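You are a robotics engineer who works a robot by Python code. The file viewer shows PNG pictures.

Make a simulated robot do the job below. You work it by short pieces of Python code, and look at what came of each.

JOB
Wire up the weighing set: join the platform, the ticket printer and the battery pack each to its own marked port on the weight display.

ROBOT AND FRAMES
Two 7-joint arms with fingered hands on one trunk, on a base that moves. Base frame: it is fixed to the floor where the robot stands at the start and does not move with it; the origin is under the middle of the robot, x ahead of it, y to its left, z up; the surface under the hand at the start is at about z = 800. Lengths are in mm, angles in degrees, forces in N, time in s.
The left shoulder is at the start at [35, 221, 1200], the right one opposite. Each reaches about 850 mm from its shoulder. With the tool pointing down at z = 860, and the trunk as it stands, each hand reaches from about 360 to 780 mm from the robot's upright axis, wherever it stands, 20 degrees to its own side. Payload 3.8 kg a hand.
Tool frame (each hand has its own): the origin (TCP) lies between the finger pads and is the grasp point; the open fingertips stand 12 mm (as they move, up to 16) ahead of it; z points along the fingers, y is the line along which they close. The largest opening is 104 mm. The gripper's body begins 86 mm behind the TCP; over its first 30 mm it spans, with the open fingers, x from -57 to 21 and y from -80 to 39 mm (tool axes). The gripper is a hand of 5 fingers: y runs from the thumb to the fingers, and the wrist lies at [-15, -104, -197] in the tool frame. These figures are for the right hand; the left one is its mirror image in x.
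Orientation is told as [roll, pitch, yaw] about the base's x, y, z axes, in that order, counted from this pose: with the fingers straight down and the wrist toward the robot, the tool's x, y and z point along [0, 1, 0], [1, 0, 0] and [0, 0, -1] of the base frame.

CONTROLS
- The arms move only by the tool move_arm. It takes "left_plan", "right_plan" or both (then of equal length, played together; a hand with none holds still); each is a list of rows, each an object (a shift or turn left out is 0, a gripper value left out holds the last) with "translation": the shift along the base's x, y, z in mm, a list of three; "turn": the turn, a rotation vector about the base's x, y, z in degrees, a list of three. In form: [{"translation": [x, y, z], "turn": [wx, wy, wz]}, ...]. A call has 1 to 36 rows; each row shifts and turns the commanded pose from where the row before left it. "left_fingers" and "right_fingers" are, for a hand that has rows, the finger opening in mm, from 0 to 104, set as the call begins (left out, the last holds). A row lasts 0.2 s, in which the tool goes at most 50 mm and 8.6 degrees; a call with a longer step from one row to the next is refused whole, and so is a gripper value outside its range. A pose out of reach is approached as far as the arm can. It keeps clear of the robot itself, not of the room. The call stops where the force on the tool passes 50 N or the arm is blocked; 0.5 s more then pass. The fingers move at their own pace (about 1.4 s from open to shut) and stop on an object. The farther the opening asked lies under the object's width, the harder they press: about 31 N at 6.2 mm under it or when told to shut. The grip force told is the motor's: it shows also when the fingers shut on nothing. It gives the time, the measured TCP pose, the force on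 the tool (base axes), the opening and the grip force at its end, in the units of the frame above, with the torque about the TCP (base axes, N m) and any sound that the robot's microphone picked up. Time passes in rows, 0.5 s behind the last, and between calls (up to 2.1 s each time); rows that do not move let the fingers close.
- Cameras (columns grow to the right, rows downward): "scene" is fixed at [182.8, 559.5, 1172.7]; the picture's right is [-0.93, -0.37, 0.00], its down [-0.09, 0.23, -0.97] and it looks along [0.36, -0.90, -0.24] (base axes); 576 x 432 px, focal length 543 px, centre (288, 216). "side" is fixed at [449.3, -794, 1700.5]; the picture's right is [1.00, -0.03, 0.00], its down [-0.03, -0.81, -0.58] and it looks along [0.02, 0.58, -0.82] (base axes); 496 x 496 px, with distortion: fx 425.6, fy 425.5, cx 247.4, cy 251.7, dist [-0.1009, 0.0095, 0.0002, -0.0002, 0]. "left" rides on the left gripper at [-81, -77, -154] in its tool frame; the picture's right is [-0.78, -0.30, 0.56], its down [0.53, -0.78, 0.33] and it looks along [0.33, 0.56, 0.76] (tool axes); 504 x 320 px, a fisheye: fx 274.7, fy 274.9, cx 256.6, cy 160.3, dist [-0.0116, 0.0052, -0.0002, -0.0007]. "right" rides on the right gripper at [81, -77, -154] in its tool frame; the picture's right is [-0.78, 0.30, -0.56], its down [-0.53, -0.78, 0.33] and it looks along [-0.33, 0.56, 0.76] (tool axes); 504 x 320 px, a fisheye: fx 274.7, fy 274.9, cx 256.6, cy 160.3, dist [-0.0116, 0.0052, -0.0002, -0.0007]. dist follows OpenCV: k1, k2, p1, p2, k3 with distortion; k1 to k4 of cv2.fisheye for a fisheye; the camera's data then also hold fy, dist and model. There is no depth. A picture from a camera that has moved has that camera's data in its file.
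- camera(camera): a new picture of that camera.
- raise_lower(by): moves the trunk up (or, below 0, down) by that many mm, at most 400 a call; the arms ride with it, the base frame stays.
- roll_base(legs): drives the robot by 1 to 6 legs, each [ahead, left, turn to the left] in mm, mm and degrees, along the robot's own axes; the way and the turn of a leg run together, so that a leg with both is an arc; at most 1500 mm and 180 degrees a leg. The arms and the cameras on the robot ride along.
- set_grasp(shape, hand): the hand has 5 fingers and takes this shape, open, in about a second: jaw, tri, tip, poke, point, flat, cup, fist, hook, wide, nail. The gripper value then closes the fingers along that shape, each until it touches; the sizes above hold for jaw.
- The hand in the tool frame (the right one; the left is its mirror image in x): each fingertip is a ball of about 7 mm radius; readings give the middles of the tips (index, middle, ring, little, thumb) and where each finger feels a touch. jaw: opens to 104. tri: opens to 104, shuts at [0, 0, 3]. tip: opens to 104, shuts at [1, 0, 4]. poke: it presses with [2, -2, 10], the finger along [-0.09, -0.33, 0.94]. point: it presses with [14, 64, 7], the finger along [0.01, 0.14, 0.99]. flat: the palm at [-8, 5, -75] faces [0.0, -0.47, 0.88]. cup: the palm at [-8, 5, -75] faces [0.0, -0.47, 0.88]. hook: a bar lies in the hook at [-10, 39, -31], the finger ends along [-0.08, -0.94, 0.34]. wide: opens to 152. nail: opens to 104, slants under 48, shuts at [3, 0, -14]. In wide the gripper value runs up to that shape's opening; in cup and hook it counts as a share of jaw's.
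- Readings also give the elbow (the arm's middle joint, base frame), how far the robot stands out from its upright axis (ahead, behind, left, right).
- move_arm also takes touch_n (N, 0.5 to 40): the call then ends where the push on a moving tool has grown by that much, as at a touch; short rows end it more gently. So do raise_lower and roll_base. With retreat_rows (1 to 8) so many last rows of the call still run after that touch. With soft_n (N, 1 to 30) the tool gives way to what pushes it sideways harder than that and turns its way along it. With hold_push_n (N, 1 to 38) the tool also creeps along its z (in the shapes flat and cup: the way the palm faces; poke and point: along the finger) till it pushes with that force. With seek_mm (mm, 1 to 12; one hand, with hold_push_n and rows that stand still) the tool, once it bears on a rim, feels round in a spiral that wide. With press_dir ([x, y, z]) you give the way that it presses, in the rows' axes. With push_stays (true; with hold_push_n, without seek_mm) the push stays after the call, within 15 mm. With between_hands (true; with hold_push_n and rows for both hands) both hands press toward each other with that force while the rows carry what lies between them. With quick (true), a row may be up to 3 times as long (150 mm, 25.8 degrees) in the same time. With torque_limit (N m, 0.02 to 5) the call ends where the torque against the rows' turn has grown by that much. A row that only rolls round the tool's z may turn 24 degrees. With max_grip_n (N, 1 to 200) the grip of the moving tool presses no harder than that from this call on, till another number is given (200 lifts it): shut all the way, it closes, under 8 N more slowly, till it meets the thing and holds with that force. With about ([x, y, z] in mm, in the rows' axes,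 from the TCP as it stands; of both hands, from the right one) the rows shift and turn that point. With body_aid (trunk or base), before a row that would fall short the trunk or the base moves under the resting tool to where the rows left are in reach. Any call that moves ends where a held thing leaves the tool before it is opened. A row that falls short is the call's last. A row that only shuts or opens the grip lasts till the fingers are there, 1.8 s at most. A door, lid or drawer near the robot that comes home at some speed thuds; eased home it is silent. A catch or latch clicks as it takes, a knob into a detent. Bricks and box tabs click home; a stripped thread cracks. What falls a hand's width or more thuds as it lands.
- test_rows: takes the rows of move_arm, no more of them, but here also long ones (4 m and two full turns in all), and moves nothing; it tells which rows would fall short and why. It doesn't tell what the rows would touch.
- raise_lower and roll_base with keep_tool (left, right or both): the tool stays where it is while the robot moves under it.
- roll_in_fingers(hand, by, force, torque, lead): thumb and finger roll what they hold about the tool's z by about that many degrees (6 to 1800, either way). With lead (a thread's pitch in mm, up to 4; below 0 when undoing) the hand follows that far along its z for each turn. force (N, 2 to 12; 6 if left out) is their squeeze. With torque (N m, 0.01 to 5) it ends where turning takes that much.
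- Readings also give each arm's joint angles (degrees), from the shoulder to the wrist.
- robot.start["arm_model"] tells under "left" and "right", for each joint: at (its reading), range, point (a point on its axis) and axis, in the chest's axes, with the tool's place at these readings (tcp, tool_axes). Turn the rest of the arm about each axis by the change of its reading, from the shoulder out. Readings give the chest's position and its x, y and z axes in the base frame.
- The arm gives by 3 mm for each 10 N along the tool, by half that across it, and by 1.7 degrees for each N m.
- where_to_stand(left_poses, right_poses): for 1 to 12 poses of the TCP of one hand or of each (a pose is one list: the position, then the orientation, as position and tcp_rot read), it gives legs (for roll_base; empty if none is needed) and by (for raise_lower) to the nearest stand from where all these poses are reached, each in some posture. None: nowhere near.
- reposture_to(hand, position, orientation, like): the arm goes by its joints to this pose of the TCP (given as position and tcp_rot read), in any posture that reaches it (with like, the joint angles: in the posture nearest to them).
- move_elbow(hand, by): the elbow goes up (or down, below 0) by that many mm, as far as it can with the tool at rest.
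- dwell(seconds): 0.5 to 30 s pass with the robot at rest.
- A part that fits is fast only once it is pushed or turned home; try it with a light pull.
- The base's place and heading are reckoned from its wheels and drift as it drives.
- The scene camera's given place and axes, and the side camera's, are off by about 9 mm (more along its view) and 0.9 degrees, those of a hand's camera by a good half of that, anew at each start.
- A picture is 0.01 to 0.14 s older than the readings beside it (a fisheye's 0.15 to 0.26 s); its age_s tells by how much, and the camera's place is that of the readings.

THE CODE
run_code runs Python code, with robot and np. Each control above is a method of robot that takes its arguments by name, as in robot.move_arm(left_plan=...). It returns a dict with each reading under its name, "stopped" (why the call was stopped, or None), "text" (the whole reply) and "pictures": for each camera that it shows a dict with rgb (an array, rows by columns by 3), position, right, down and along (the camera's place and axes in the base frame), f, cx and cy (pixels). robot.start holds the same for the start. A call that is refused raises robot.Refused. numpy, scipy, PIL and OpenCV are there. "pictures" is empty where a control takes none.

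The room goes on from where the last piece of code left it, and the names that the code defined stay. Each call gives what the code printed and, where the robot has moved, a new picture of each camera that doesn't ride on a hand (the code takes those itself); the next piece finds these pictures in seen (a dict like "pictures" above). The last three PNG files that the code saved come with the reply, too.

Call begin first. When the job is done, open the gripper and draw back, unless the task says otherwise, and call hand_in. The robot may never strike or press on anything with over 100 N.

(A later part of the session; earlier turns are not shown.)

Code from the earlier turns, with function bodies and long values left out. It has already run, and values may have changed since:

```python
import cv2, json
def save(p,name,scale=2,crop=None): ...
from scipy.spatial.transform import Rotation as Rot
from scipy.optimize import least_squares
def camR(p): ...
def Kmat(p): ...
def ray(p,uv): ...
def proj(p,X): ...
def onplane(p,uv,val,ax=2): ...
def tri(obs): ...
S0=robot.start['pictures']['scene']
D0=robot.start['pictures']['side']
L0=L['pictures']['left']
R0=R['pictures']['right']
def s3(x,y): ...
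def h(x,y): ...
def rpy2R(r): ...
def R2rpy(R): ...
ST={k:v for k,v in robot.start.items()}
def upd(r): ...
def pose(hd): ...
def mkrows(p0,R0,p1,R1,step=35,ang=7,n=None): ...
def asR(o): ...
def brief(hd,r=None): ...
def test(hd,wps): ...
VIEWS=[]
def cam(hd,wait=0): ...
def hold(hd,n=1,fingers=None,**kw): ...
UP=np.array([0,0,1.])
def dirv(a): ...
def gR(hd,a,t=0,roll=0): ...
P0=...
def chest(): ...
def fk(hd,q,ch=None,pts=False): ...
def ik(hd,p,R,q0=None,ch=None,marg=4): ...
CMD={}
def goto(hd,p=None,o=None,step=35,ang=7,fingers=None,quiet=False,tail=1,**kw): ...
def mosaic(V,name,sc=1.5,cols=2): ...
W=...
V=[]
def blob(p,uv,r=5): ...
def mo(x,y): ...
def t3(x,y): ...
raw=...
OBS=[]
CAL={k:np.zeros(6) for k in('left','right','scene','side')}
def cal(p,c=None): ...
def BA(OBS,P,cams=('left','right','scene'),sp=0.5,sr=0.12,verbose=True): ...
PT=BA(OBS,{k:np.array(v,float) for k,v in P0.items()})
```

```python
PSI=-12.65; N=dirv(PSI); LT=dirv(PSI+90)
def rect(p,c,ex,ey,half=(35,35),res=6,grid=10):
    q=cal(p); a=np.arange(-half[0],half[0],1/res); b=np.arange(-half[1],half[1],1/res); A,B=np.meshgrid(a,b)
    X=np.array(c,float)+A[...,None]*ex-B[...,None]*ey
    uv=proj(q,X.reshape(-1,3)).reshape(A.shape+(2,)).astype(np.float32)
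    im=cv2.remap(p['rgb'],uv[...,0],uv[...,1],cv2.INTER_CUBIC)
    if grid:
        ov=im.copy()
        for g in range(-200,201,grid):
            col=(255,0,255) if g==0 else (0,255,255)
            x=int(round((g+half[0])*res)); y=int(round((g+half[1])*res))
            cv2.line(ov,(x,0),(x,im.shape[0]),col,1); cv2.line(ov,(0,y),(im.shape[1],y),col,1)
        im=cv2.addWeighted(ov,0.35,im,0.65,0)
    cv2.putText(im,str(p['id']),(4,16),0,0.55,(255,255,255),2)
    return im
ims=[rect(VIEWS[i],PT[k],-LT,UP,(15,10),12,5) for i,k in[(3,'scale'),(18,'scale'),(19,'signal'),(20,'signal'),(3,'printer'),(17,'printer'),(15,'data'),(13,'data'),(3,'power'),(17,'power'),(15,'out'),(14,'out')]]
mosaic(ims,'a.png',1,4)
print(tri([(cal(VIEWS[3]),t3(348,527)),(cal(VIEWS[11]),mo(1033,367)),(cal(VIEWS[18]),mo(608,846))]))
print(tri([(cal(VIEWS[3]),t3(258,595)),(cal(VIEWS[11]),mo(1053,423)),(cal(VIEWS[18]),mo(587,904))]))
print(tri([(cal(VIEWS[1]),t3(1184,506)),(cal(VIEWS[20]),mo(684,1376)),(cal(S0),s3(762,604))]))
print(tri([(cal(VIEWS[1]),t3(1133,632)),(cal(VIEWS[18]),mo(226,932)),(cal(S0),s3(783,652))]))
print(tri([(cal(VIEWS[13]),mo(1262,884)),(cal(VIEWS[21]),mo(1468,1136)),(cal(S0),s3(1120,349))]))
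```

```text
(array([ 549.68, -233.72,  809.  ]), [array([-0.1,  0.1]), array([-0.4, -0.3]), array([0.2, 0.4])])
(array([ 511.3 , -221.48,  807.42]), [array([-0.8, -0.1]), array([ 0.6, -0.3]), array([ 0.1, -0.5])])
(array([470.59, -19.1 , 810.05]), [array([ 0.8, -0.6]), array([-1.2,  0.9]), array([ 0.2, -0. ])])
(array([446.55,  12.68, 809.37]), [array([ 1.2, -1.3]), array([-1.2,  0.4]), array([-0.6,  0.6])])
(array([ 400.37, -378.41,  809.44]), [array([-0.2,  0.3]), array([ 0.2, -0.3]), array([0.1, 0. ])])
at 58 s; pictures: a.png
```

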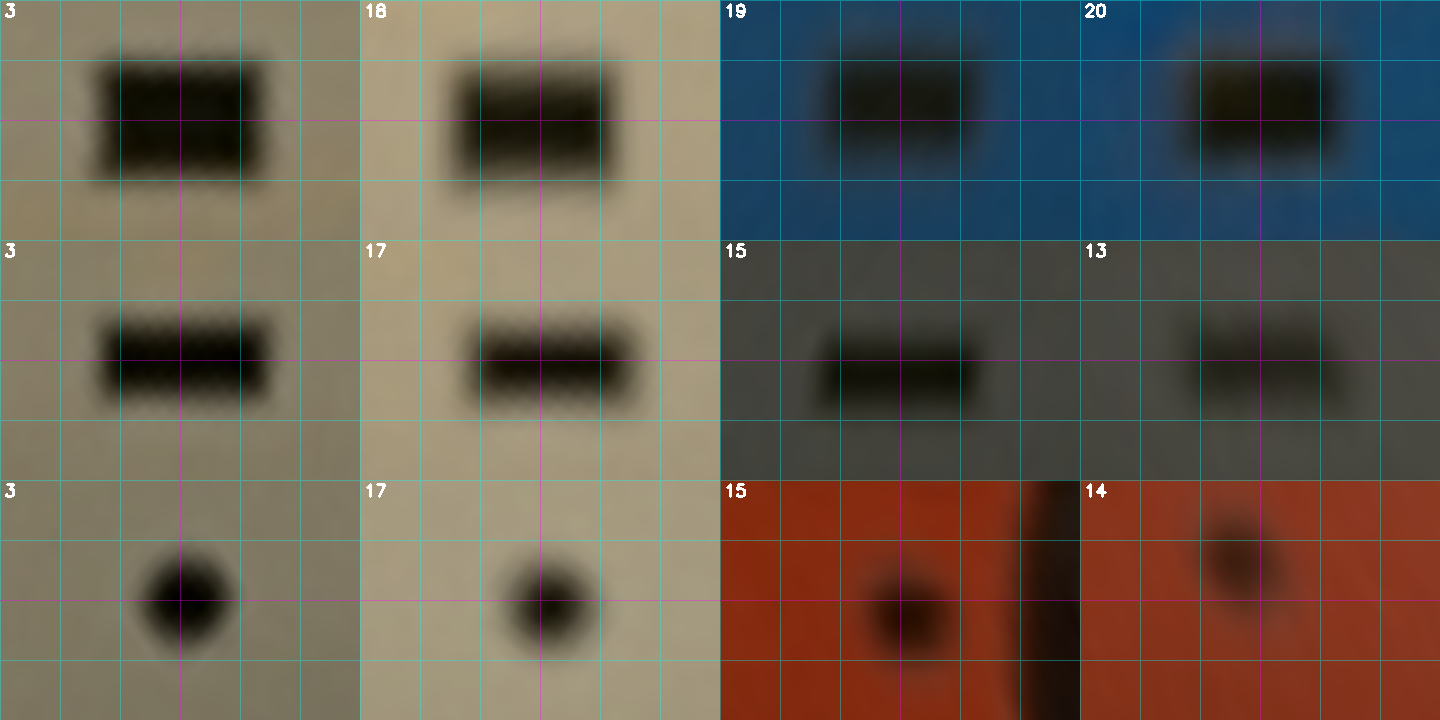

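```python
PL={'y1':([549.7,-233.7,809],-104),'y2':([511.3,-221.5,809],-108),'b1':([470.6,-19.1,809.5],-148),'b2':([446.5,12.7,809.5],-146),'r1':([400.4,-378.4,807],-120),'r2':([364,-362,807],-120)}
ims=[]
for k,vs in {'y1':[3,11,18,17],'y2':[3,11,18,17],'b1':[1,20,0,'S'],'b2':[1,18,0,'S'],'r1':[13,21,'r0','S']}.items():
    c,a=PL[k]
    for i in vs:
        v={'S':S0,'r0':R0}.get(i) or VIEWS[i]
        if i in('S',17):
            s=np.sign((v['position']-c)@dirv(a+90)); ims.append(rect(v,np.array(c)+s*6*dirv(a+90),dirv(a),UP,(35,20),5.5))
        else: ims.append(rect(v,[c[0],c[1],819 if k[0]!='r' else 807],dirv(a),dirv(a+90),(35,20),5.5))
mosaic(ims,'a.png',1,4)
```

```text
at 58 s; pictures: a.png
```

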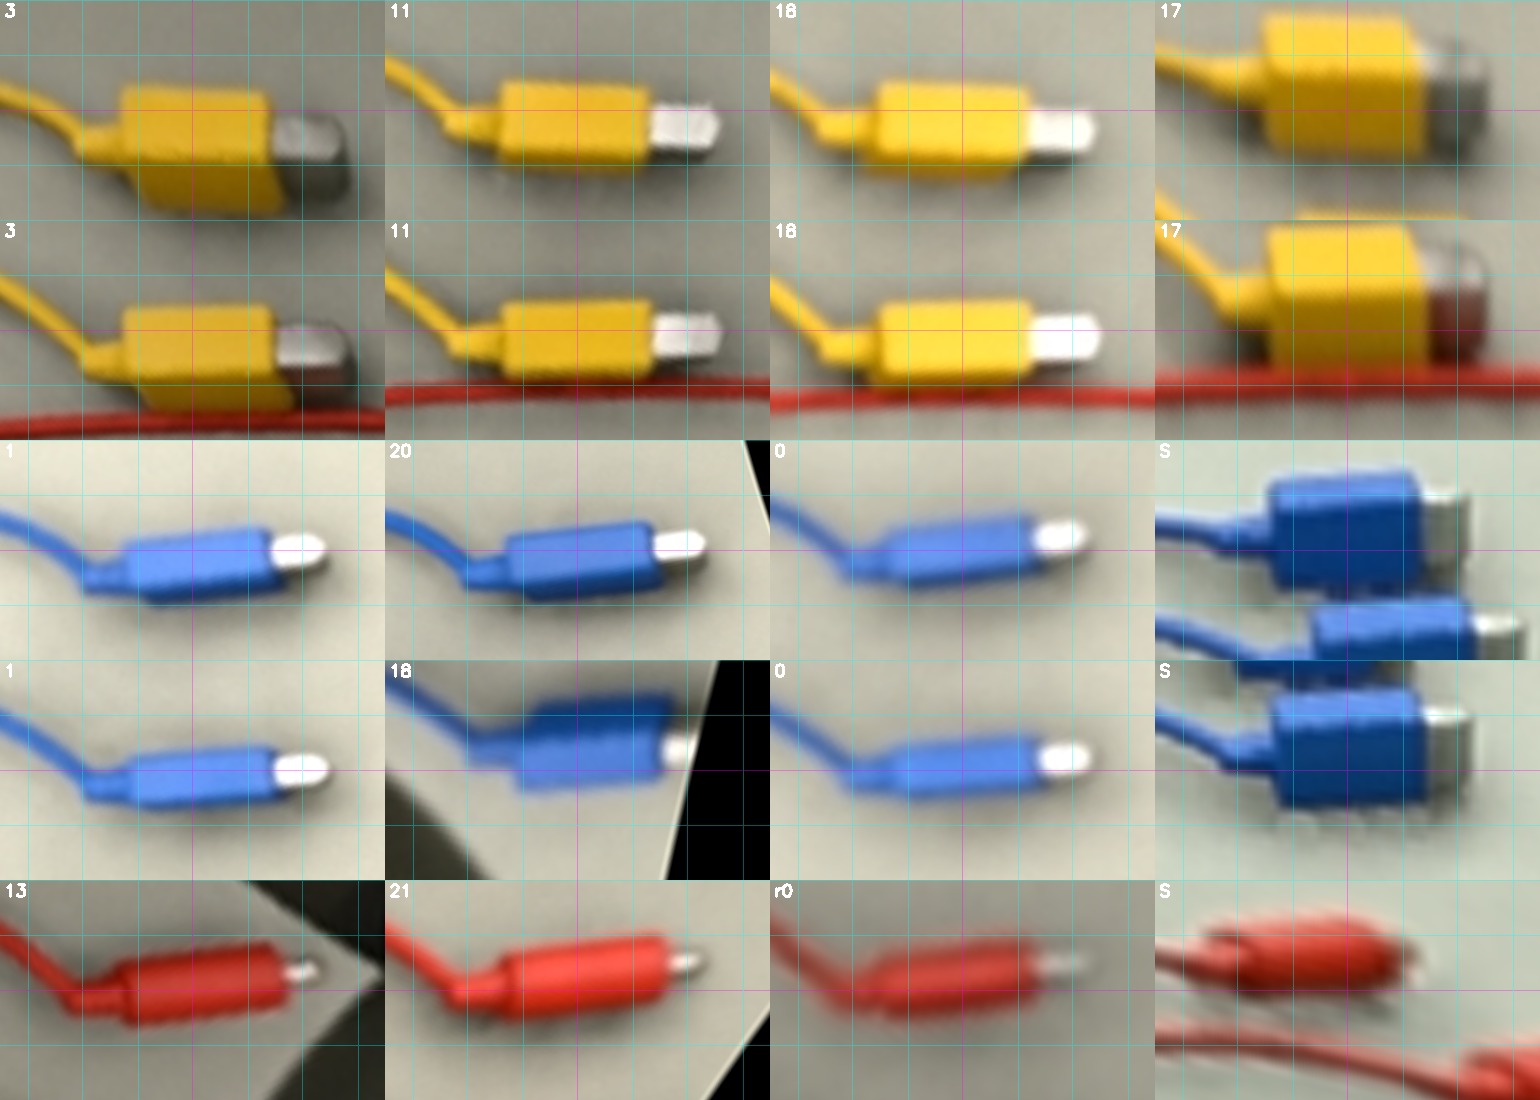

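```python
def G(a,t=47,roll=0): return gR('left',a,t,roll)
qs=[30,50,-20,110,60,-70,0]
tests={k:(PT[k]-17*N,PSI) for k in('signal','scale','printer','power','data','out')}
tests.update({k:(np.array(c),a) for k,(c,a) in PL.items()})
for k,(p,a) in tests.items():
    best=[]
    for q0 in(qs,[0,50,0,110,100,-60,-60],[40,70,0,100,120,-60,-90]):
        q,e=ik('right',p,G(a),q0); best.append((round(e,1),q))
    e,q=min(best,key=lambda x:x[0]); print(k,e,np.round(q),np.round(fk('right',q,pts=True)[2][3]))
    r=robot.where_to_stand(right_poses=[list(p)+list(R2rpy(G(a)))]); print('   ',r['text'].replace('\n',' '))
```

```text
signal 0.0 [ 58.  16. -68.  67.  33. -30. -36.] [ 273. -275. 1037.]
    legs: [] by: -100.0
scale 0.0 [ 42.  35. -48.  85.  48. -33. -59.] [ 201. -371. 1010.]
    legs: [] by: -100.0
printer 0.0 [ 36.  52. -43.  89.  73. -28. -79.] [ 154. -437. 1041.]
    legs: [] by: 0.0
power 0.0 [ 28.  55. -33.  88.  86. -31. -94.] [ 128. -451. 1043.]
    legs: [] by: 0.0
data 0.0 [  15.   52.   -4.   74.  100.  -51. -123.] [  96. -449. 1026.]
    legs: [] by: -100.0
out 0.0 [  42.   51.    3.   27.   95.  -76. -153.] [ 168. -449. 1071.]
    legs: [[75.0, -75.0, 0.0]] by: -100.0
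y1 0.0 [ 42.  17. -53.  75. -18. -98.  35.] [ 223. -282.  983.]
    legs: [[75.0, 0.0, 0.0]] by: 0.0
y2 0.0 [  35.   13.  -46.   81.  -27. -103.   34.] [ 197. -268.  959.]
    legs: [[75.0, 0.0, 0.0]] by: 0.0
b1 27.8 [  76.  -19. -110.   29.   67. -111.   91.] [ 284. -100. 1102.]
    legs: [[75.0, 75.0, 0.0]] by: -100.0
b2 32.3 [  78.  -19. -113.   37.   73. -111.   97.] [ 287. -100. 1110.]
    legs: [[0.0, 75.0, 0.0]] by: -200.0
r1 0.0 [  23.   46.  -45.  106.   -8. -110.   48.] [ 123. -415.  997.]
    legs: [] by: 0.0
r2 0.0 [  63.   57.  -98.  113.   22. -111.   79.] [ 190. -448. 1098.]
    legs: [] by: 0.0
at 58 s; pictures: scene, side
```

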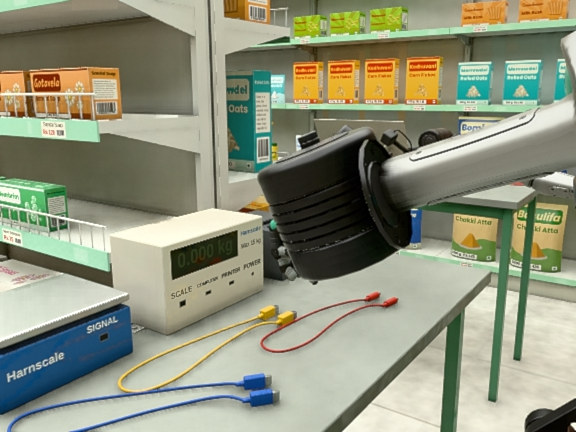

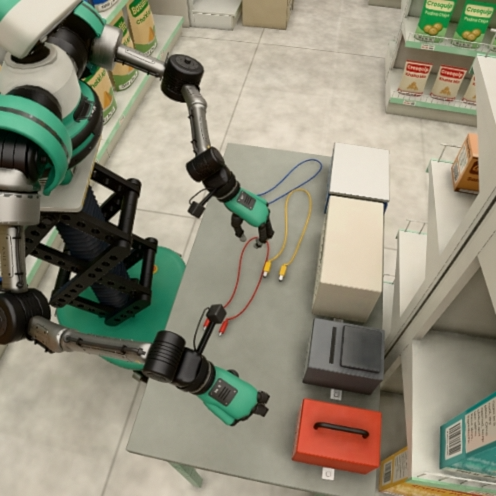

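```python
goto('left',[500,-60,1060],[0,-10,-30])
goto('right',[480,-480,1000],[0,0,0])
r=upd(robot.raise_lower(by=-80)); CMD.clear(); print(r['stopped'],ST['chest position'],ST['chest axes'],ST['stands out']); brief('left'); brief('right')
upd(robot.set_grasp(shape='tip',hand='right')); hold('right',1,14)
test('right',[([480,-400,920],G(-50,20)),([500,-380,880],G(PSI))])
```

```text
left t 60.1 stop None p [499.7, -59.0, 1061.8] rot [0.0, -9.9, -30.0] F [0.8, 0.5, 0.3] T [0.0, 0.0, -0.02] w 19.2 g 0.0 q [84.0, 27.2, -72.2, 109.3, 49.2, -74.0, 50.2] el [306.3, 327.7, 1156.9]
right t 62.0 stop None p [478.4, -480.6, 1002.1] rot [0.0, -0.2, -0.1] F [-0.1, -0.3, -0.6] T [-0.01, 0.02, 0.03] w 18.7 g 0.2 q [4.4, 66.8, 17.9, 102.3, 66.6, -73.5, 4.5] el [61.1, -493.4, 1094.1]
None [20.8, -0.3, 1119.9] [[0.9839, 0.0, -0.1788], [0.0, 1.0, 0.0001], [0.1788, -0.0001, 0.9839]] [552.0, 331.0, 358.0, 543.0]
left t 63.6 stop None p [500.3, -58.8, 981.4] rot [0.1, -10.0, -30.0] F [0.3, 0.0, -0.1] T [0.01, 0.0, 0.02] w 19.2 g 0.0 q [69.7, 18.7, -52.8, 114.7, 36.3, -89.5, 39.8] el [317.1, 292.1, 988.0]
right t 63.6 stop None p [479.4, -480.7, 923.7] rot [0.1, -0.3, -0.1] F [1.0, -0.4, 0.4] T [0.01, -0.02, 0.03] w 18.7 g 0.0 q [7.2, 58.8, 27.5, 107.4, 62.5, -81.7, 1.6] el [77.4, -478.8, 972.1]
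every row is in reach
right fingertips at the last pose, as now bent (base frame): [[504.0, -369.0, 878.0], [472.0, -377.0, 919.0], [475.0, -382.0, 937.0], [478.0, -384.0, 950.0], [499.0, -394.0, 879.0]]
at 67 s; pictures: scene, side
```

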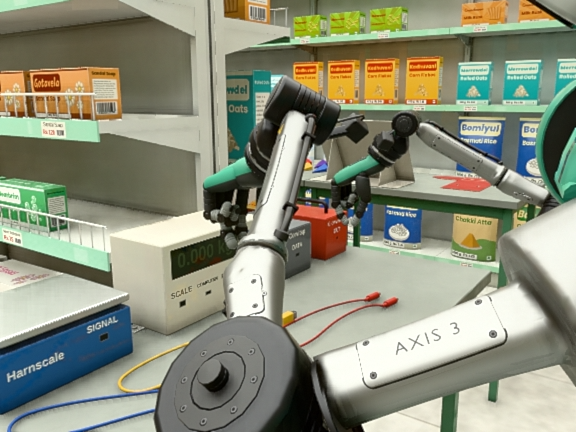

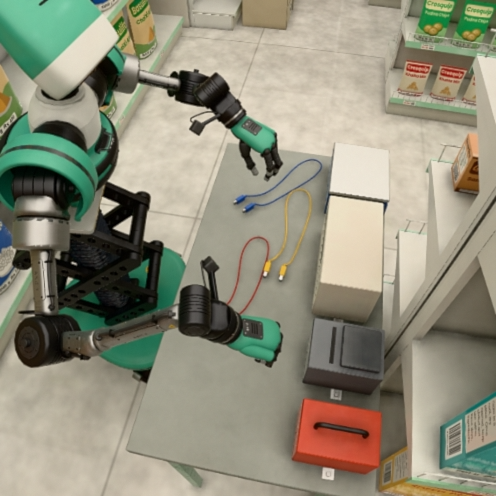

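```python
goto('right',[480,-400,920],G(-50,20)); goto('right',[500,-380,880],G(PSI))
a=cam('right',0.5)
def lookR(hd,campos,target,rolldir=None):
    pass
goto('left',[540,-100,940],[-15,-15,-50]); b=cam('left',0.5)
save(a,'a.png',2.5);save(b,'b.png',2.5)
```

```text
right t 68.5 stop None p [479.3, -400.8, 920.0] rot [-20.0, 0.2, 40.3] F [0.6, -0.4, 0.0] T [-0.02, 0.02, 0.01] w 14.6 g 0.0 q [3.1, 59.4, 24.3, 119.0, 69.1, -75.5, -31.9] el [72.5, -478.3, 972.4]
right t 70.3 stop None p [499.2, -380.5, 879.1] rot [-46.8, 0.0, 77.6] F [-0.4, 0.0, -0.6] T [0.04, 0.01, 0.01] w 14.6 g 0.1 q [-6.1, 47.3, 27.6, 116.5, 83.1, -61.6, -93.3] el [31.7, -445.7, 925.4]
left t 72.8 stop None p [540.6, -101.5, 938.9] rot [-15.0, -15.1, -49.9] F [0.2, -0.4, -0.2] T [0.0, -0.01, 0.0] w 19.2 g 0.1 q [62.9, 16.9, -46.8, 95.1, 61.5, -64.4, 8.0] el [301.0, 283.7, 957.5]
at 73 s; pictures: scene, side, a.png, b.png
```

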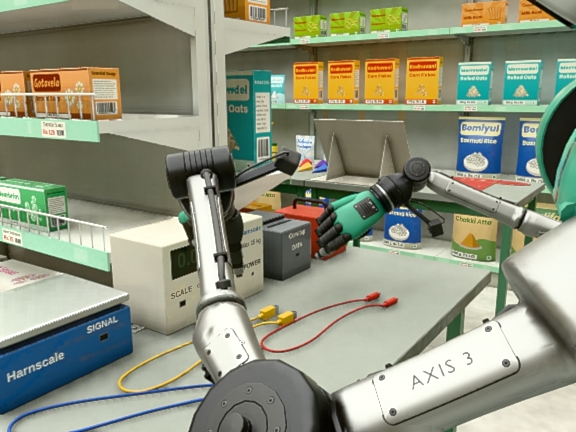

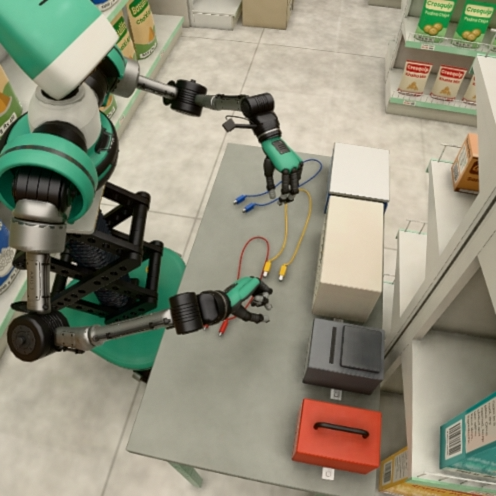

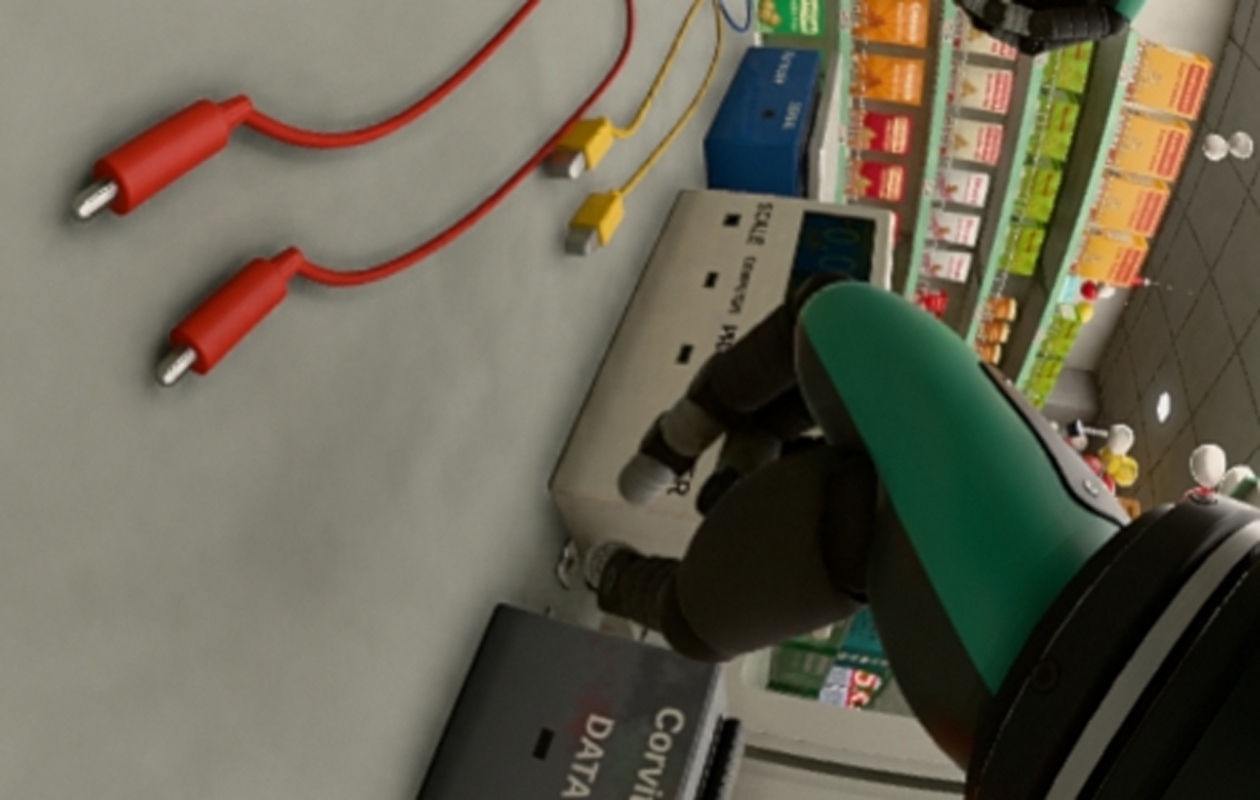

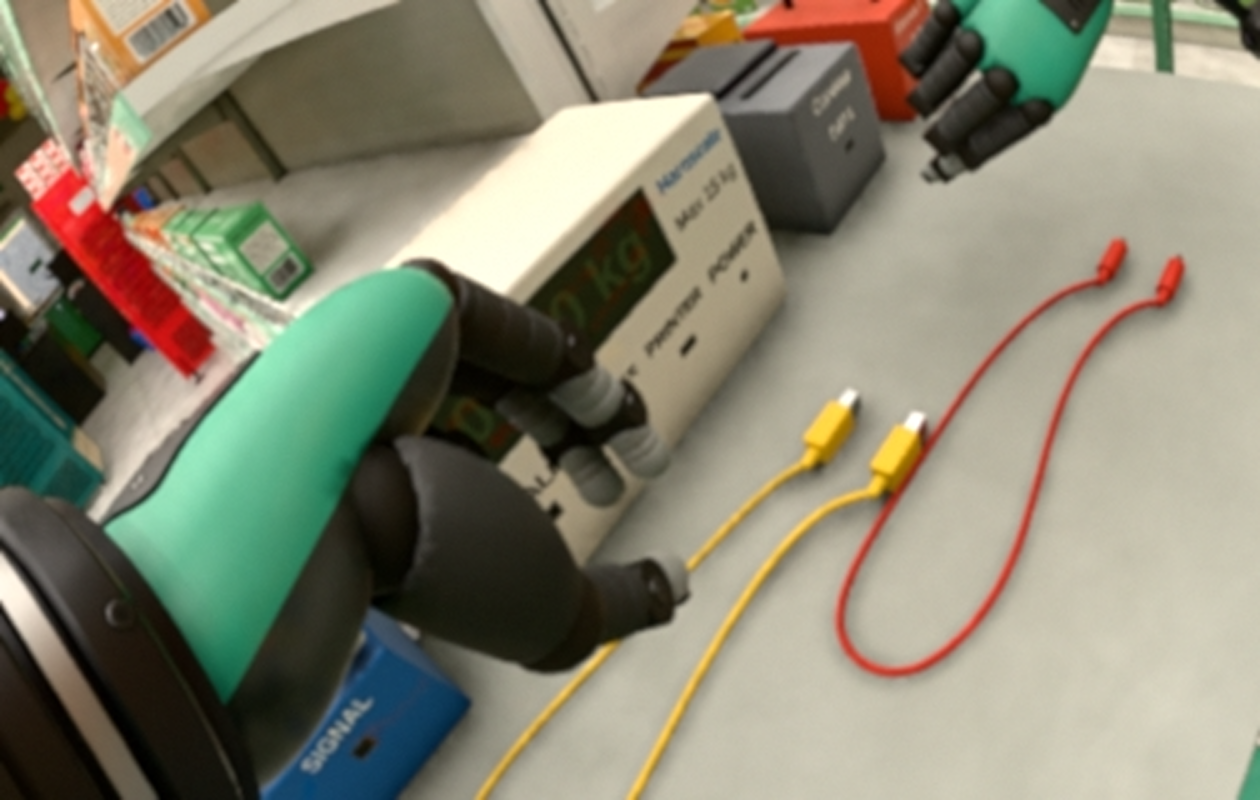

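```python
tp=pose('right')[0]
mosaic([rect(b,tp+[0,0,40]+10*LT,-N,UP,(90,70),4),rect(dict(seen['scene'],hand='scene',id='S'),tp+[0,0,40]+10*LT,-N,UP,(90,70),4)],'a.png',1)
ims=[]
for k in('r1','r2'):
    c,_=PL[k]
    for v in (a,b,VIEWS[21],VIEWS[13]): ims.append(rect(v,[c[0],c[1],806.5],dirv(-115),dirv(-25),(35,20),5.5))
mosaic(ims,'b.png',1,4)
def t25(x,y): return ((x+.5)/2.5-.5,(y+.5)/2.5-.5)
print(tri([(cal(a),t25(228,315)),(cal(b),t25(1111,260)),(cal(VIEWS[21]),mo(1468,1136)),(cal(VIEWS[13]),mo(1262,884))]))
print(tri([(cal(a),t25(162,157)),(cal(b),t25(1171,280))]))
```

```text
(array([ 401.23, -379.64,  807.88]), [array([ 0.3, -2.2]), array([1., 0.]), array([-0.2, -1. ]), array([-1.5, -0.5])])
(array([ 365.82, -365.24,  807.13]), [array([-0.5, -0.9]), array([-0.3, -0.2])])
at 73 s; pictures: a.png, b.png
```

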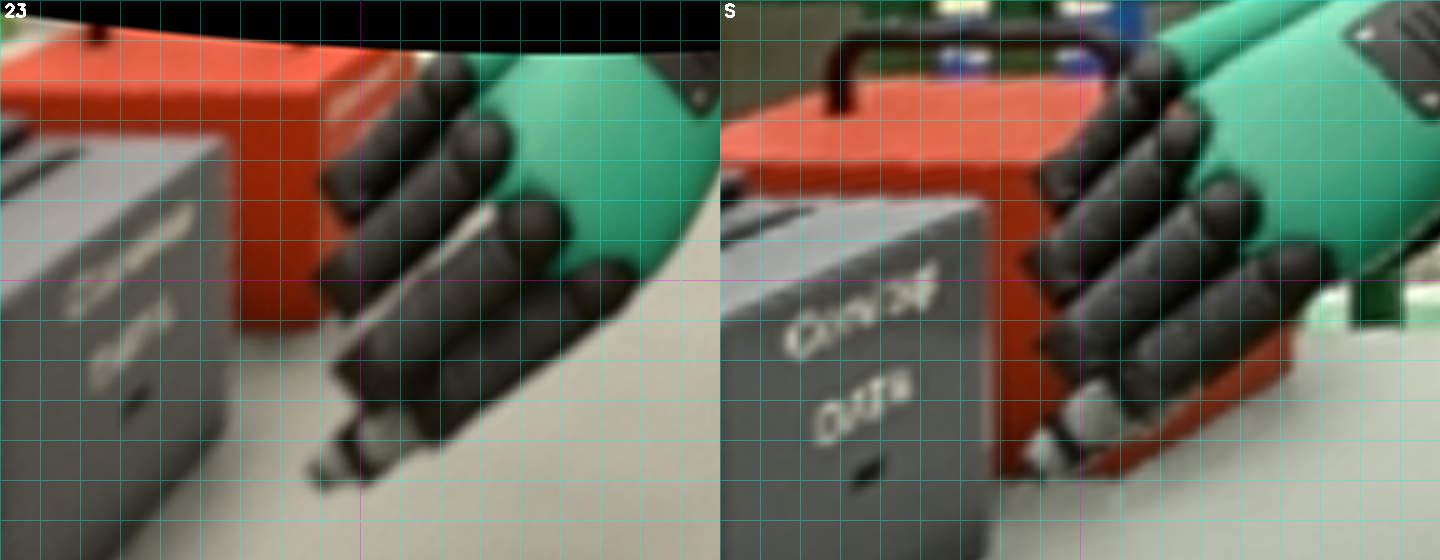

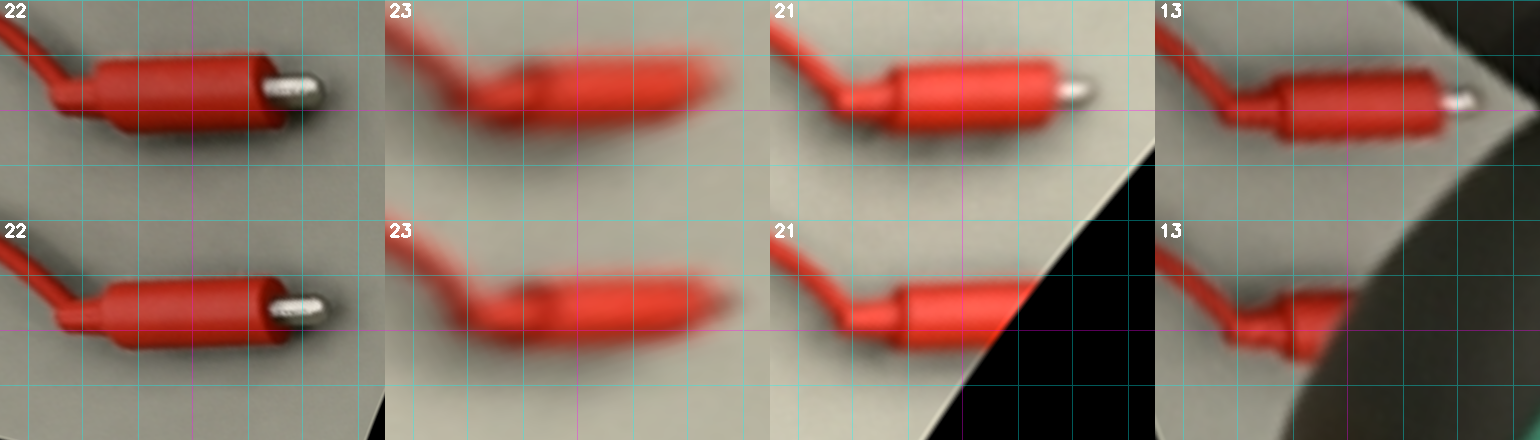

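```python
goto('left',[520,20,1000],[0,-10,-30])
r1=np.array([401.8,-379.8,806.5]); a1=-112.5
def tcp_for(c,a,t=47,back=3.5,R=None):
    R=G(a,t) if R is None else R
    return np.array(c)-back*dirv(a)-R@np.array([0,0,3.5])
pp=tcp_for(r1,a1)
r=test('right',[([470,-380,890],G(-60)),(pp+[0,0,60],G(a1)),(pp,G(a1)),(pp+[0,0,50],G(a1)),([480,-330,860],G(-60)),(PT['power']-60*N,G(PSI)),(PT['power']-20*N,G(PSI))])
q,e=ik('right',pp,G(a1),[23,46,-45,106,-8,-110,48]);print(q,e,fk('right',q,pts=True)[2])
```

```text
left t 74.8 stop None p [519.7, 18.2, 997.2] rot [0.0, -10.2, -30.1] F [0.6, 0.7, -0.3] T [0.01, 0.02, -0.01] w 19.2 g 0.0 q [68.1, 30.1, -44.9, 118.0, 45.3, -86.9, 32.9] el [293.4, 348.4, 988.9]
every row is in reach
right fingertips at the last pose, as now bent (base frame): [[603.0, -296.0, 843.0], [569.0, -307.0, 885.0], [573.0, -311.0, 902.0], [576.0, -313.0, 916.0], [597.0, -325.0, 844.0]]
[  11.37   37.39  -20.05  125.65  -23.43 -111.     21.06] 0.0005776044825259948 [[  61.71 -151.   1113.63]
 [  61.7  -220.   1113.62]
 [  62.88 -273.14 1044.03]
 [  93.68 -389.21  875.97]
 [ 189.87 -338.76  885.81]
 [ 358.95 -210.45  954.37]
 [ 377.23 -252.75  924.45]]
at 75 s; pictures: scene, side
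```

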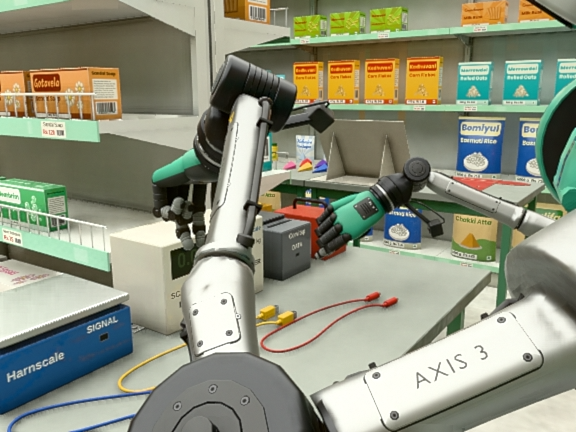

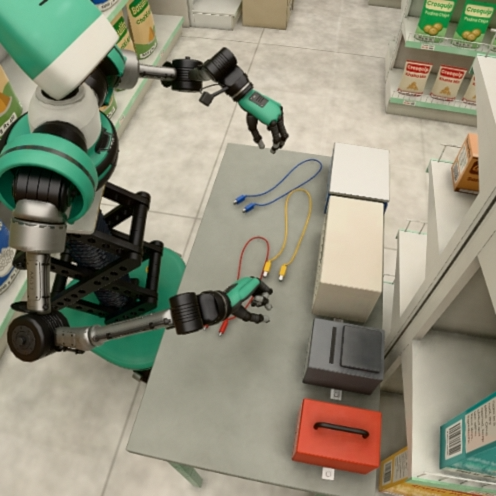

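```python
goto('right',[470,-380,890],G(-60),fingers=24); goto('right',pp+[0,0,60],G(a1)); goto('right',pp+[0,0,25],G(a1),step=15)
a=cam('right',0.5)
def tips(hd):
    p,R_=pose(hd); return p+np.array(ST[hd+'_fingertips'])@R_.T
print(tips('right')[[0,4]])
def mark(p,pts,sc=3,crop=None):
    im=p['rgb']; ox=oy=0
    if crop: im=im[crop[1]:crop[3],crop[0]:crop[2]]; ox,oy=crop[:2]
    im=cv2.resize(im,None,fx=sc,fy=sc,interpolation=cv2.INTER_CUBIC)
    for X in pts:
        u=(proj(cal(p),X)-[ox,oy]+.5)*sc-.5; cv2.drawMarker(im,(int(round(u[0])),int(round(u[1]))),(0,255,255),cv2.MARKER_CROSS,10,1)
    return im
save(mark(a,[r1,r1+14*dirv(a1),r1-14*dirv(a1),*tips('right')[[0,4]]],5,(140,130,340,300)),'a.png',1)
```

```text
right t 76.7 stop None p [469.6, -378.9, 891.1] rot [-46.7, -0.1, 30.3] F [0.8, 0.6, 0.7] T [0.01, -0.02, 0.0] w 22.5 g 0.0 q [-3.4, 35.1, 15.1, 138.0, 16.4, -72.6, -31.3] el [37.0, -392.9, 875.8]
right t 78.9 stop None p [402.8, -372.7, 869.9] rot [-46.9, 0.4, -22.1] F [-0.3, 0.8, -0.4] T [0.0, -0.02, -0.03] w 22.5 g 0.1 q [12.0, 16.0, -7.6, 131.0, -40.6, -108.1, -5.6] el [98.0, -298.9, 832.1]
right t 79.8 stop None p [405.2, -374.8, 834.3] rot [-46.9, 0.4, -22.1] F [0.4, -0.2, 0.2] T [0.0, 0.02, 0.02] w 22.5 g 0.0 q [7.4, 11.7, -6.2, 127.9, -43.6, -100.7, -3.3] el [76.0, -276.7, 826.3]
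[[ 421.2  -384.82  832.14]
 [ 385.01 -369.5   832.61]]
at 80 s; pictures: scene, side, a.png
```

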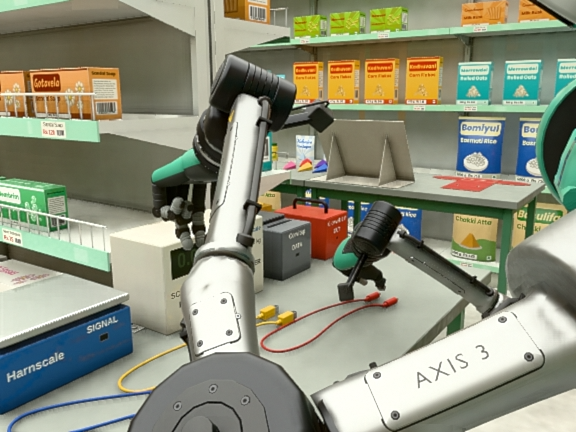

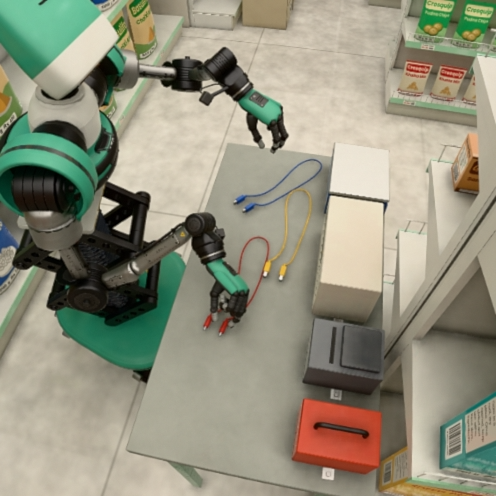

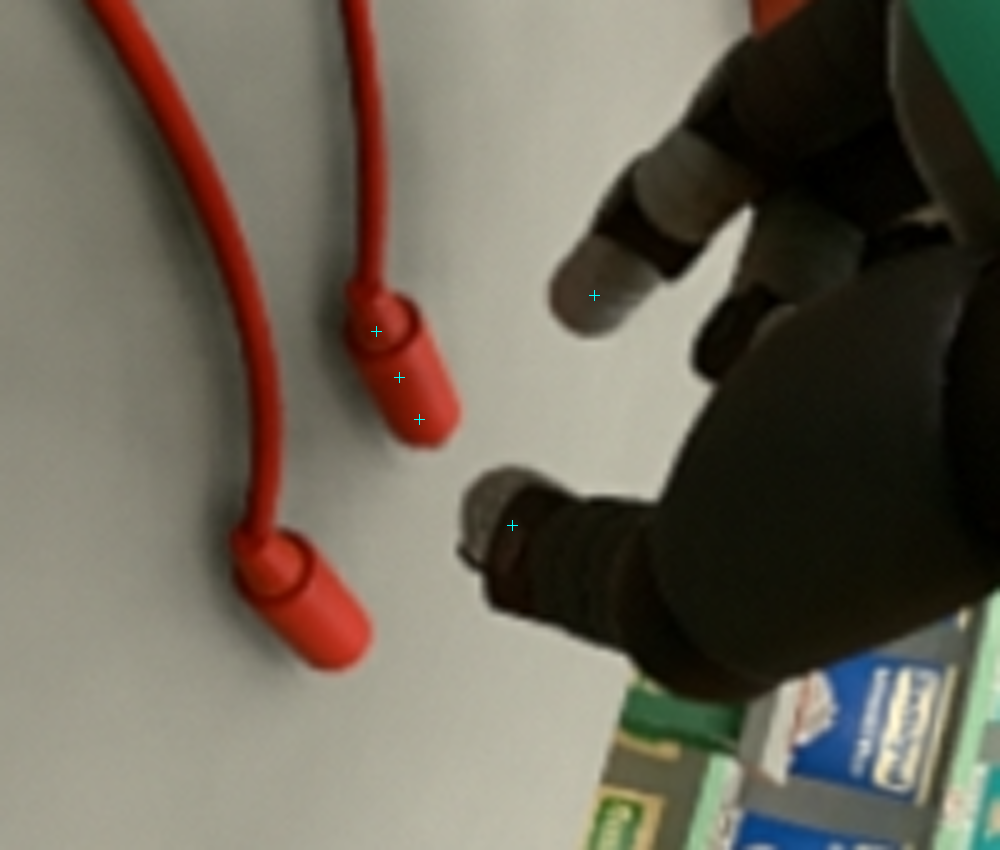

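```python
goto('right',pp+[0,0,10],G(a1),step=8,touch_n=3)
r=goto('right',pp+[0,0,-4],G(a1),step=1.5,touch_n=2.5,tail=0)
print(r['text'][:1200]); print(tips('right')[[0,4]])
a=cam('right',0.5); brief('right')
save(mark(a,[r1,r1+14*dirv(a1),r1-14*dirv(a1),*tips('right')[[0,4]]],5,(140,130,340,300)),'a.png',1)
```

```text
right t 81.4 stop None p [405.1, -373.1, 819.4] rot [-46.9, 0.4, -22.0] F [0.6, 1.3, -0.2] T [0.0, -0.02, 0.01] w 22.5 g 0.0 q [5.8, 11.6, -6.5, 126.7, -43.8, -98.9, -1.2] el [69.0, -274.1, 824.2]
right t 83.6 stop stopped in row 9 (right hand): the force on the tool changed by as much as was asked; the commanded pose now lies on the row's line, as far along as the tool got p [404.2, -373.8, 809.9] rot [-46.8, 0.2, -22.1] F [0.1, -0.5, 1.4] T [-0.06, 0.01, 0.01] w 23.1 g 0.1 q [5.0, 11.5, -6.5, 125.9, -43.9, -97.7, 0.0] el [62.7, -276.6, 824.7]
t: 83.6
left_position: [519.7, 19.1, 997.8]
left_tcp_rot: [0.1, -10.2, -30.1]
left_contact_force: [-0.4, 0.1, -0.6]
left_ft_torque: [-0.02, 0.03, -0.03]
left_grip_width: 19.2
left_grasp_force: 0.0
left_shape: tri
left_fingertips: [[-7.1, 16.8, 4.0], [8.9, 17.5, 3.6], [24.9, -7.4, -55.1], [36.6, -7.9, -60.6], [0.1, -17.5, 3.6]]
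left_joint angles: [68.0, 30.2, -44.9, 117.9, 45.4, -86.9, 32.8]
left_elbow: [294.0, 351.8, 991.3]
right_position: [404.2, -373.8, 809.9]
right_tcp_rot: [-46.8, 0.2, -22.1]
right_contact_force: [0.1, -0.5, 1.4]
right_ft_torque: [-0.06, 0.01, 0.01]
right_grip_width: 23.1
right_grasp_force: 0.1
right_shape: tip
right_fingertips: [[-0.6, 18.7, 3.9], [-9.0, -3.1, -47.1], [-24.9, -7.4, -54.7], [-36.1, -7.7, -62.2], [-0.3, -20.6, 3.3]]
right_touch: [[2.9, 21.3, 12.5], -, -, -, [3.0, -23.2, 11.9]]
right_joint angles: [5.0, 11.5, -6.5, 125.9, -43.9, -97.7, 0.0]
right_elbow: [62.7, -276.6, 824.7]
right joints allow a turn about the tool's z of: [100.0, -60.0]
trunk travel left (down, up): [-195.0, 262.0]
robot x, y, heading: [1.2, -3.1, -0.2]
stands out: [572.0, 331.0, 421.0, 395.0]
chest position: [22.1, 1.4, 1120.9]
chest axes: [[0.9839, 0.0, -0.1788], [0.0, 1.0, -0
[[ 420.29 -383.85  807.6 ]
 [ 384.12 -368.47  807.93]]
right t 84.2 stop None p [404.1, -373.8, 810.0] rot [-46.8, 0.2, -22.1] F [-0.4, -0.3, 1.7] T [-0.05, -0.06, -0.03] w 28.3 g 10.4 q [5.0, 11.5, -6.5, 125.9, -43.9, -97.7, 0.0] el [62.7, -276.6, 824.7]
at 84 s; pictures: scene, side, a.png
```

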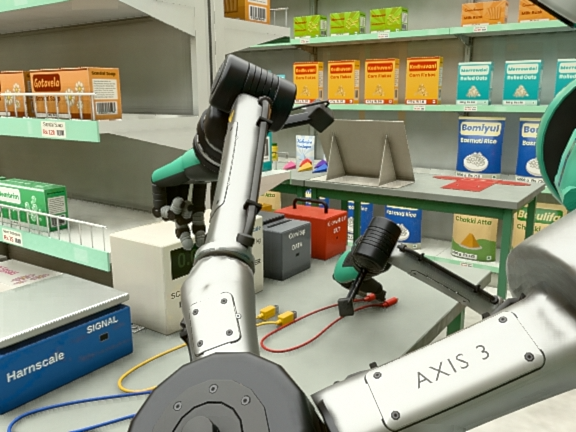

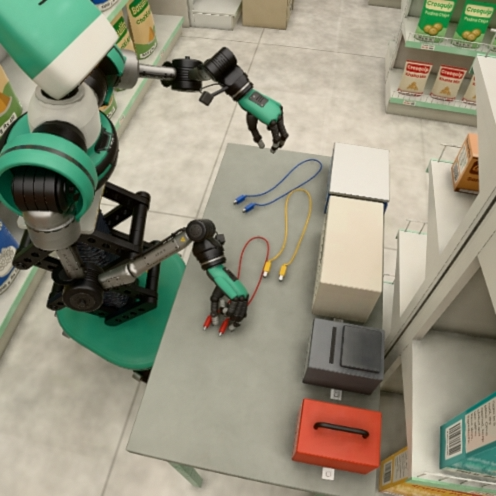

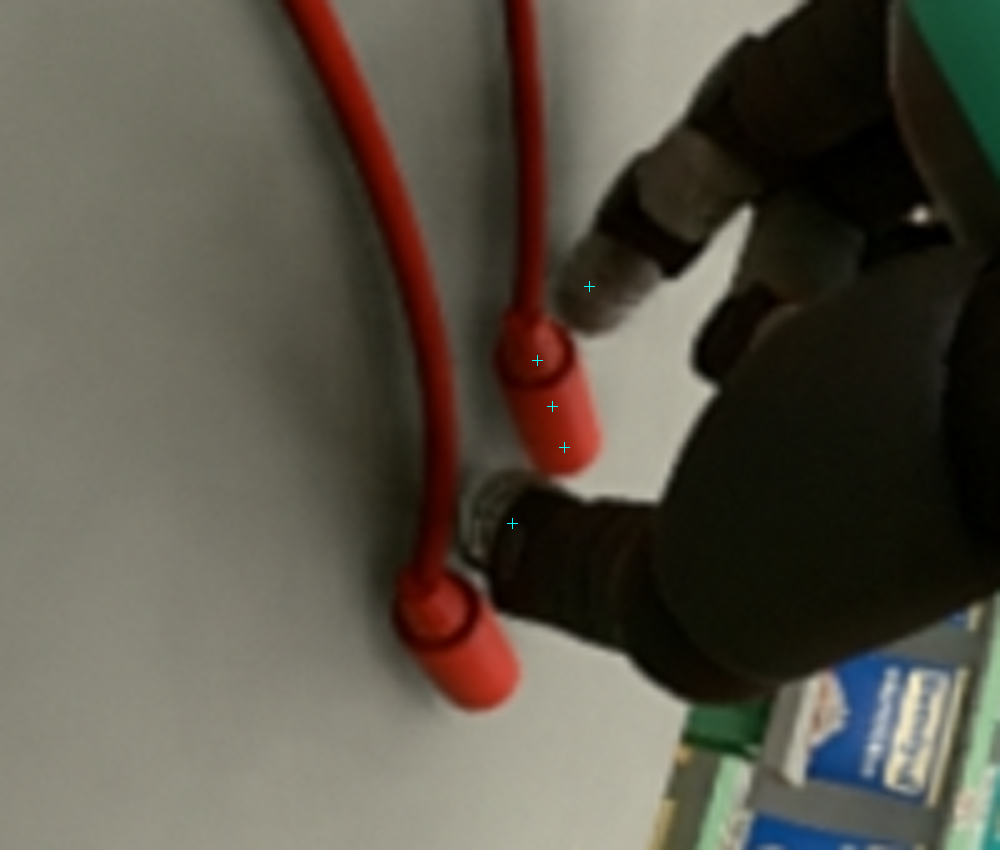

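```python
def hb(hd): print('   tips',ST[hd+'_fingertips'][0],ST[hd+'_fingertips'][4],'touch',ST.get(hd+'_touch'))
r=hold('right',1,0,max_grip_n=15); r=hold('right',2); brief('right'); hb('right')
a=cam('right',0.5)
p,R_=pose('right'); CMD['right']=None
goto('right',p+[0,0,20],None,step=5); hb('right')
b=cam('right',0.5)
mosaic([mark(v,[],4,(140,130,340,300)) for v in(a,b)],'a.png',1)
```

```text
right t 85.8 stop None p [404.4, -373.4, 810.1] rot [-46.8, 0.2, -22.0] F [-0.2, -0.6, 1.4] T [-0.01, 0.01, -0.01] w 14.5 g 8.3 q [5.0, 11.5, -6.6, 125.9, -43.9, -97.8, -0.1] el [62.7, -276.6, 824.7]
   tips [1.0, 12.4, 2.8] [0.1, -11.4, 1.9] touch [[0.6, 6.8, 2.7], None, None, None, [1.8, -5.1, 2.7]]
right t 87.5 stop None p [404.4, -373.8, 830.4] rot [-46.8, 0.2, -22.1] F [0.6, 0.5, 0.4] T [0.02, 0.05, -0.03] w 12.3 g 6.6 q [6.7, 11.5, -6.2, 128.0, -43.8, -100.2, -3.0] el [72.3, -275.1, 826.6]
   tips [1.5, 10.6, 3.2] [1.2, -10.5, 1.7] touch [[1.8, 7.0, 4.4], None, None, None, [2.5, -4.8, 2.7]]
at 88 s; pictures: scene, side, a.png
```

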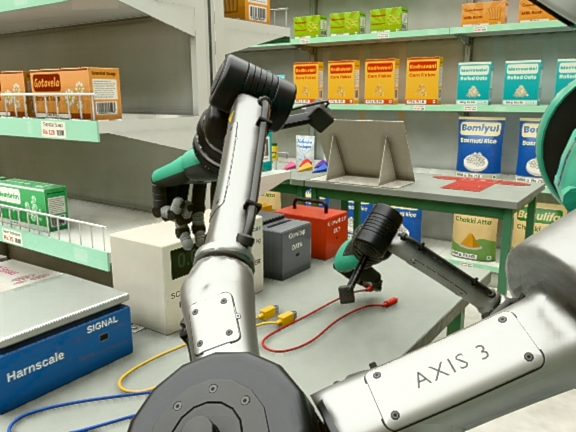

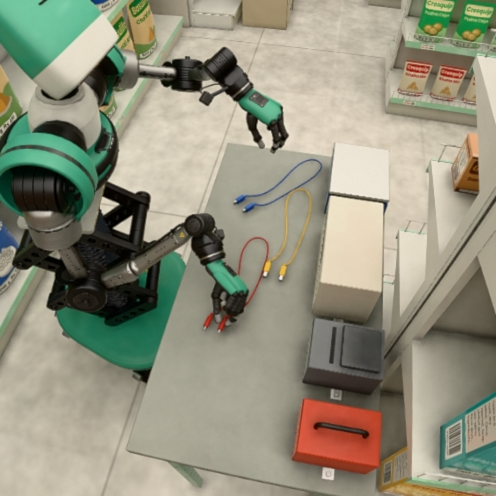

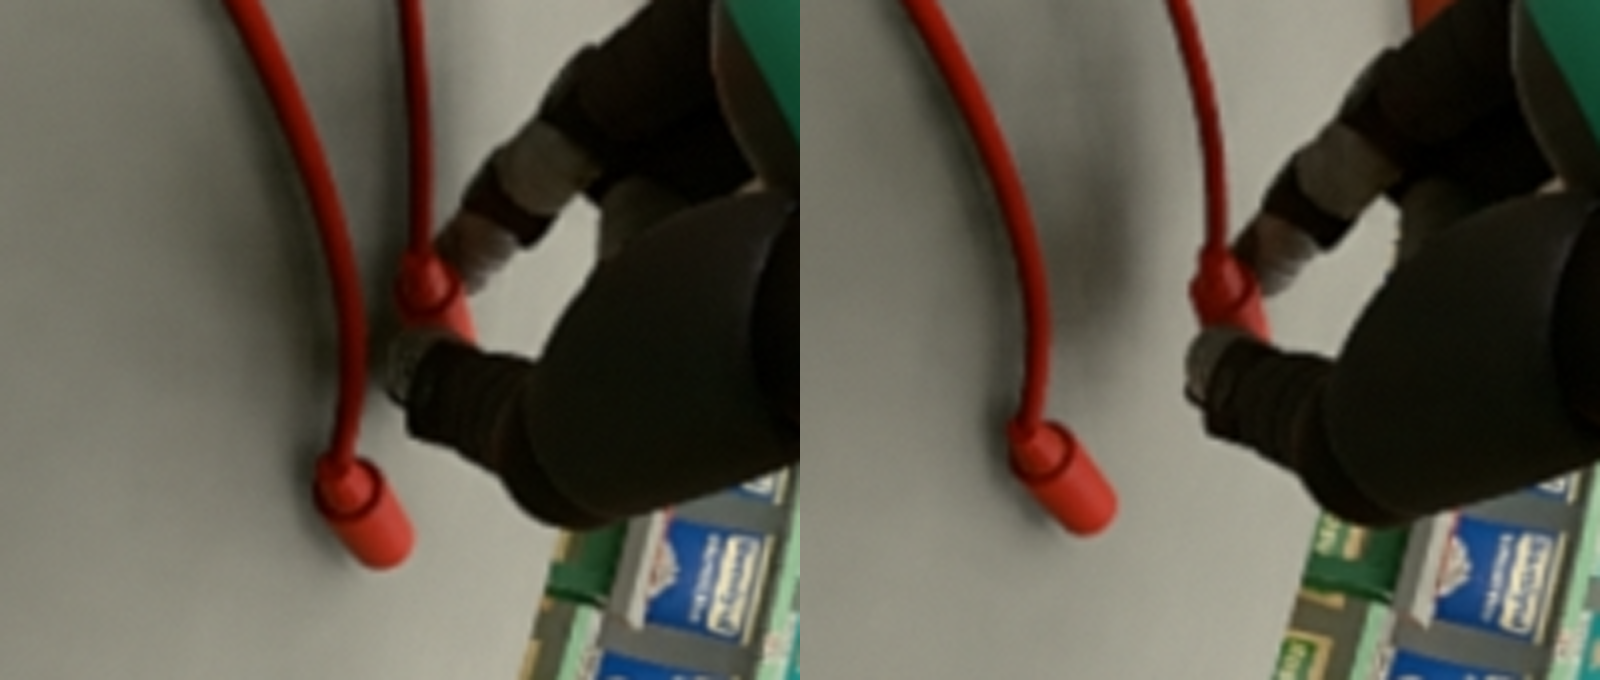

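```python
goto('right',pp+[0,0,50],G(a1),step=15,max_grip_n=30); hb('right')
goto('right',[480,-340,860],G(-60),step=20,ang=6); hb('right')
goto('right',PT['power']-60*N+[0,0,3],G(PSI),step=20,ang=6); hb('right')
MC={}
for v in (VIEWS[1],VIEWS[3]):
    q=cal(v); MC[v['hand']]=(v['R'].T@(q['position']-v['tcp']),v['R'].T@camR(q))
print(MC)
def campose(hd,p,R_):
    c,M=MC[hd]; q=dict(VIEWS[1] if hd=='left' else VIEWS[3]); q['position']=np.array(p)+R_@c; q['right'],q['down'],q['along']=(R_@M).T; return q
for p,o in[([570,-190,900],[-15,-15,-50]),([580,-200,890],[0,-10,-40]),([570,-200,880],[-10,-30,-40]),([590,-210,890],[10,-20,-40])]:
    q=campose('left',p,rpy2R(o)); print(q['position'],proj(q,PT['power']-20*N),np.linalg.norm(q['position']-PT['power']),(q['position']-PT['power'])@N)
```

```text
right t 88.9 stop None p [404.6, -375.6, 856.5] rot [-47.2, -0.1, -22.6] F [-0.6, -0.4, 0.2] T [0.01, -0.02, -0.02] w 11.6 g 13.7 q [9.9, 11.5, -6.2, 129.7, -44.5, -103.5, -6.5] el [87.7, -274.8, 829.2]
   tips [1.5, 10.6, 3.2] [-0.7, -10.0, 1.9] touch [[1.4, 7.0, 4.0], None, None, None, [0.7, -5.6, 3.2]]
right t 91.1 stop None p [479.7, -342.4, 858.6] rot [-47.2, 0.1, 29.6] F [0.8, 0.6, 0.4] T [0.01, 0.01, -0.01] w 9.7 g 13.6 q [-0.8, 26.4, 5.1, 136.2, 3.6, -71.8, -31.9] el [39.0, -352.7, 851.0]
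   tips [0.9, 10.3, 3.0] [0.9, -7.6, 2.1] touch [[2.5, 5.5, 4.4], None, None, None, [2.2, -4.9, 3.9]]
right t 93.3 stop stopped in row 9 (right hand): the held thing left the tool; the commanded pose is now the measured one p [551.6, -303.1, 849.9] rot [-47.0, 0.0, 73.0] F [0.4, 0.4, -0.3] T [-0.03, 0.01, 0.0] w 0.0 g 6.0 q [7.4, 49.0, 2.9, 115.9, 63.5, -50.0, -74.3] el [79.4, -439.6, 921.1]
   tips [0.9, 7.4, 4.1] [-0.4, -6.1, 2.8] touch [[2.5, 5.5, 4.4], None, None, None, [2.2, -4.9, 3.9]]
{'left': (array([ -78.79,  -80.23, -150.16]), array([[-0.78,  0.54,  0.33],
       [-0.3 , -0.77,  0.56],
       [ 0.55,  0.33,  0.76]])), 'right': (array([  81.04,  -82.24, -163.23]), array([[-0.78, -0.54, -0.33],
       [ 0.3 , -0.77,  0.56],
       [-0.56,  0.34,  0.76]]))}
[ 464.14 -121.78 1039.03] [299.24 134.94] 311.9781107676105 -190.95387160352254
[ 448.86 -192.81 1023.94] [324.53 109.35] 272.77775361451035 -190.30646867089266
[ 421.78 -142.88  979.8 ] [323.2  142.82] 291.6500337102693 -227.65943090474883
[ 430.46 -211.45  988.66] [342.97 119.09] 255.8649943778533 -204.1802874495376
at 93 s; pictures: scene, side
```

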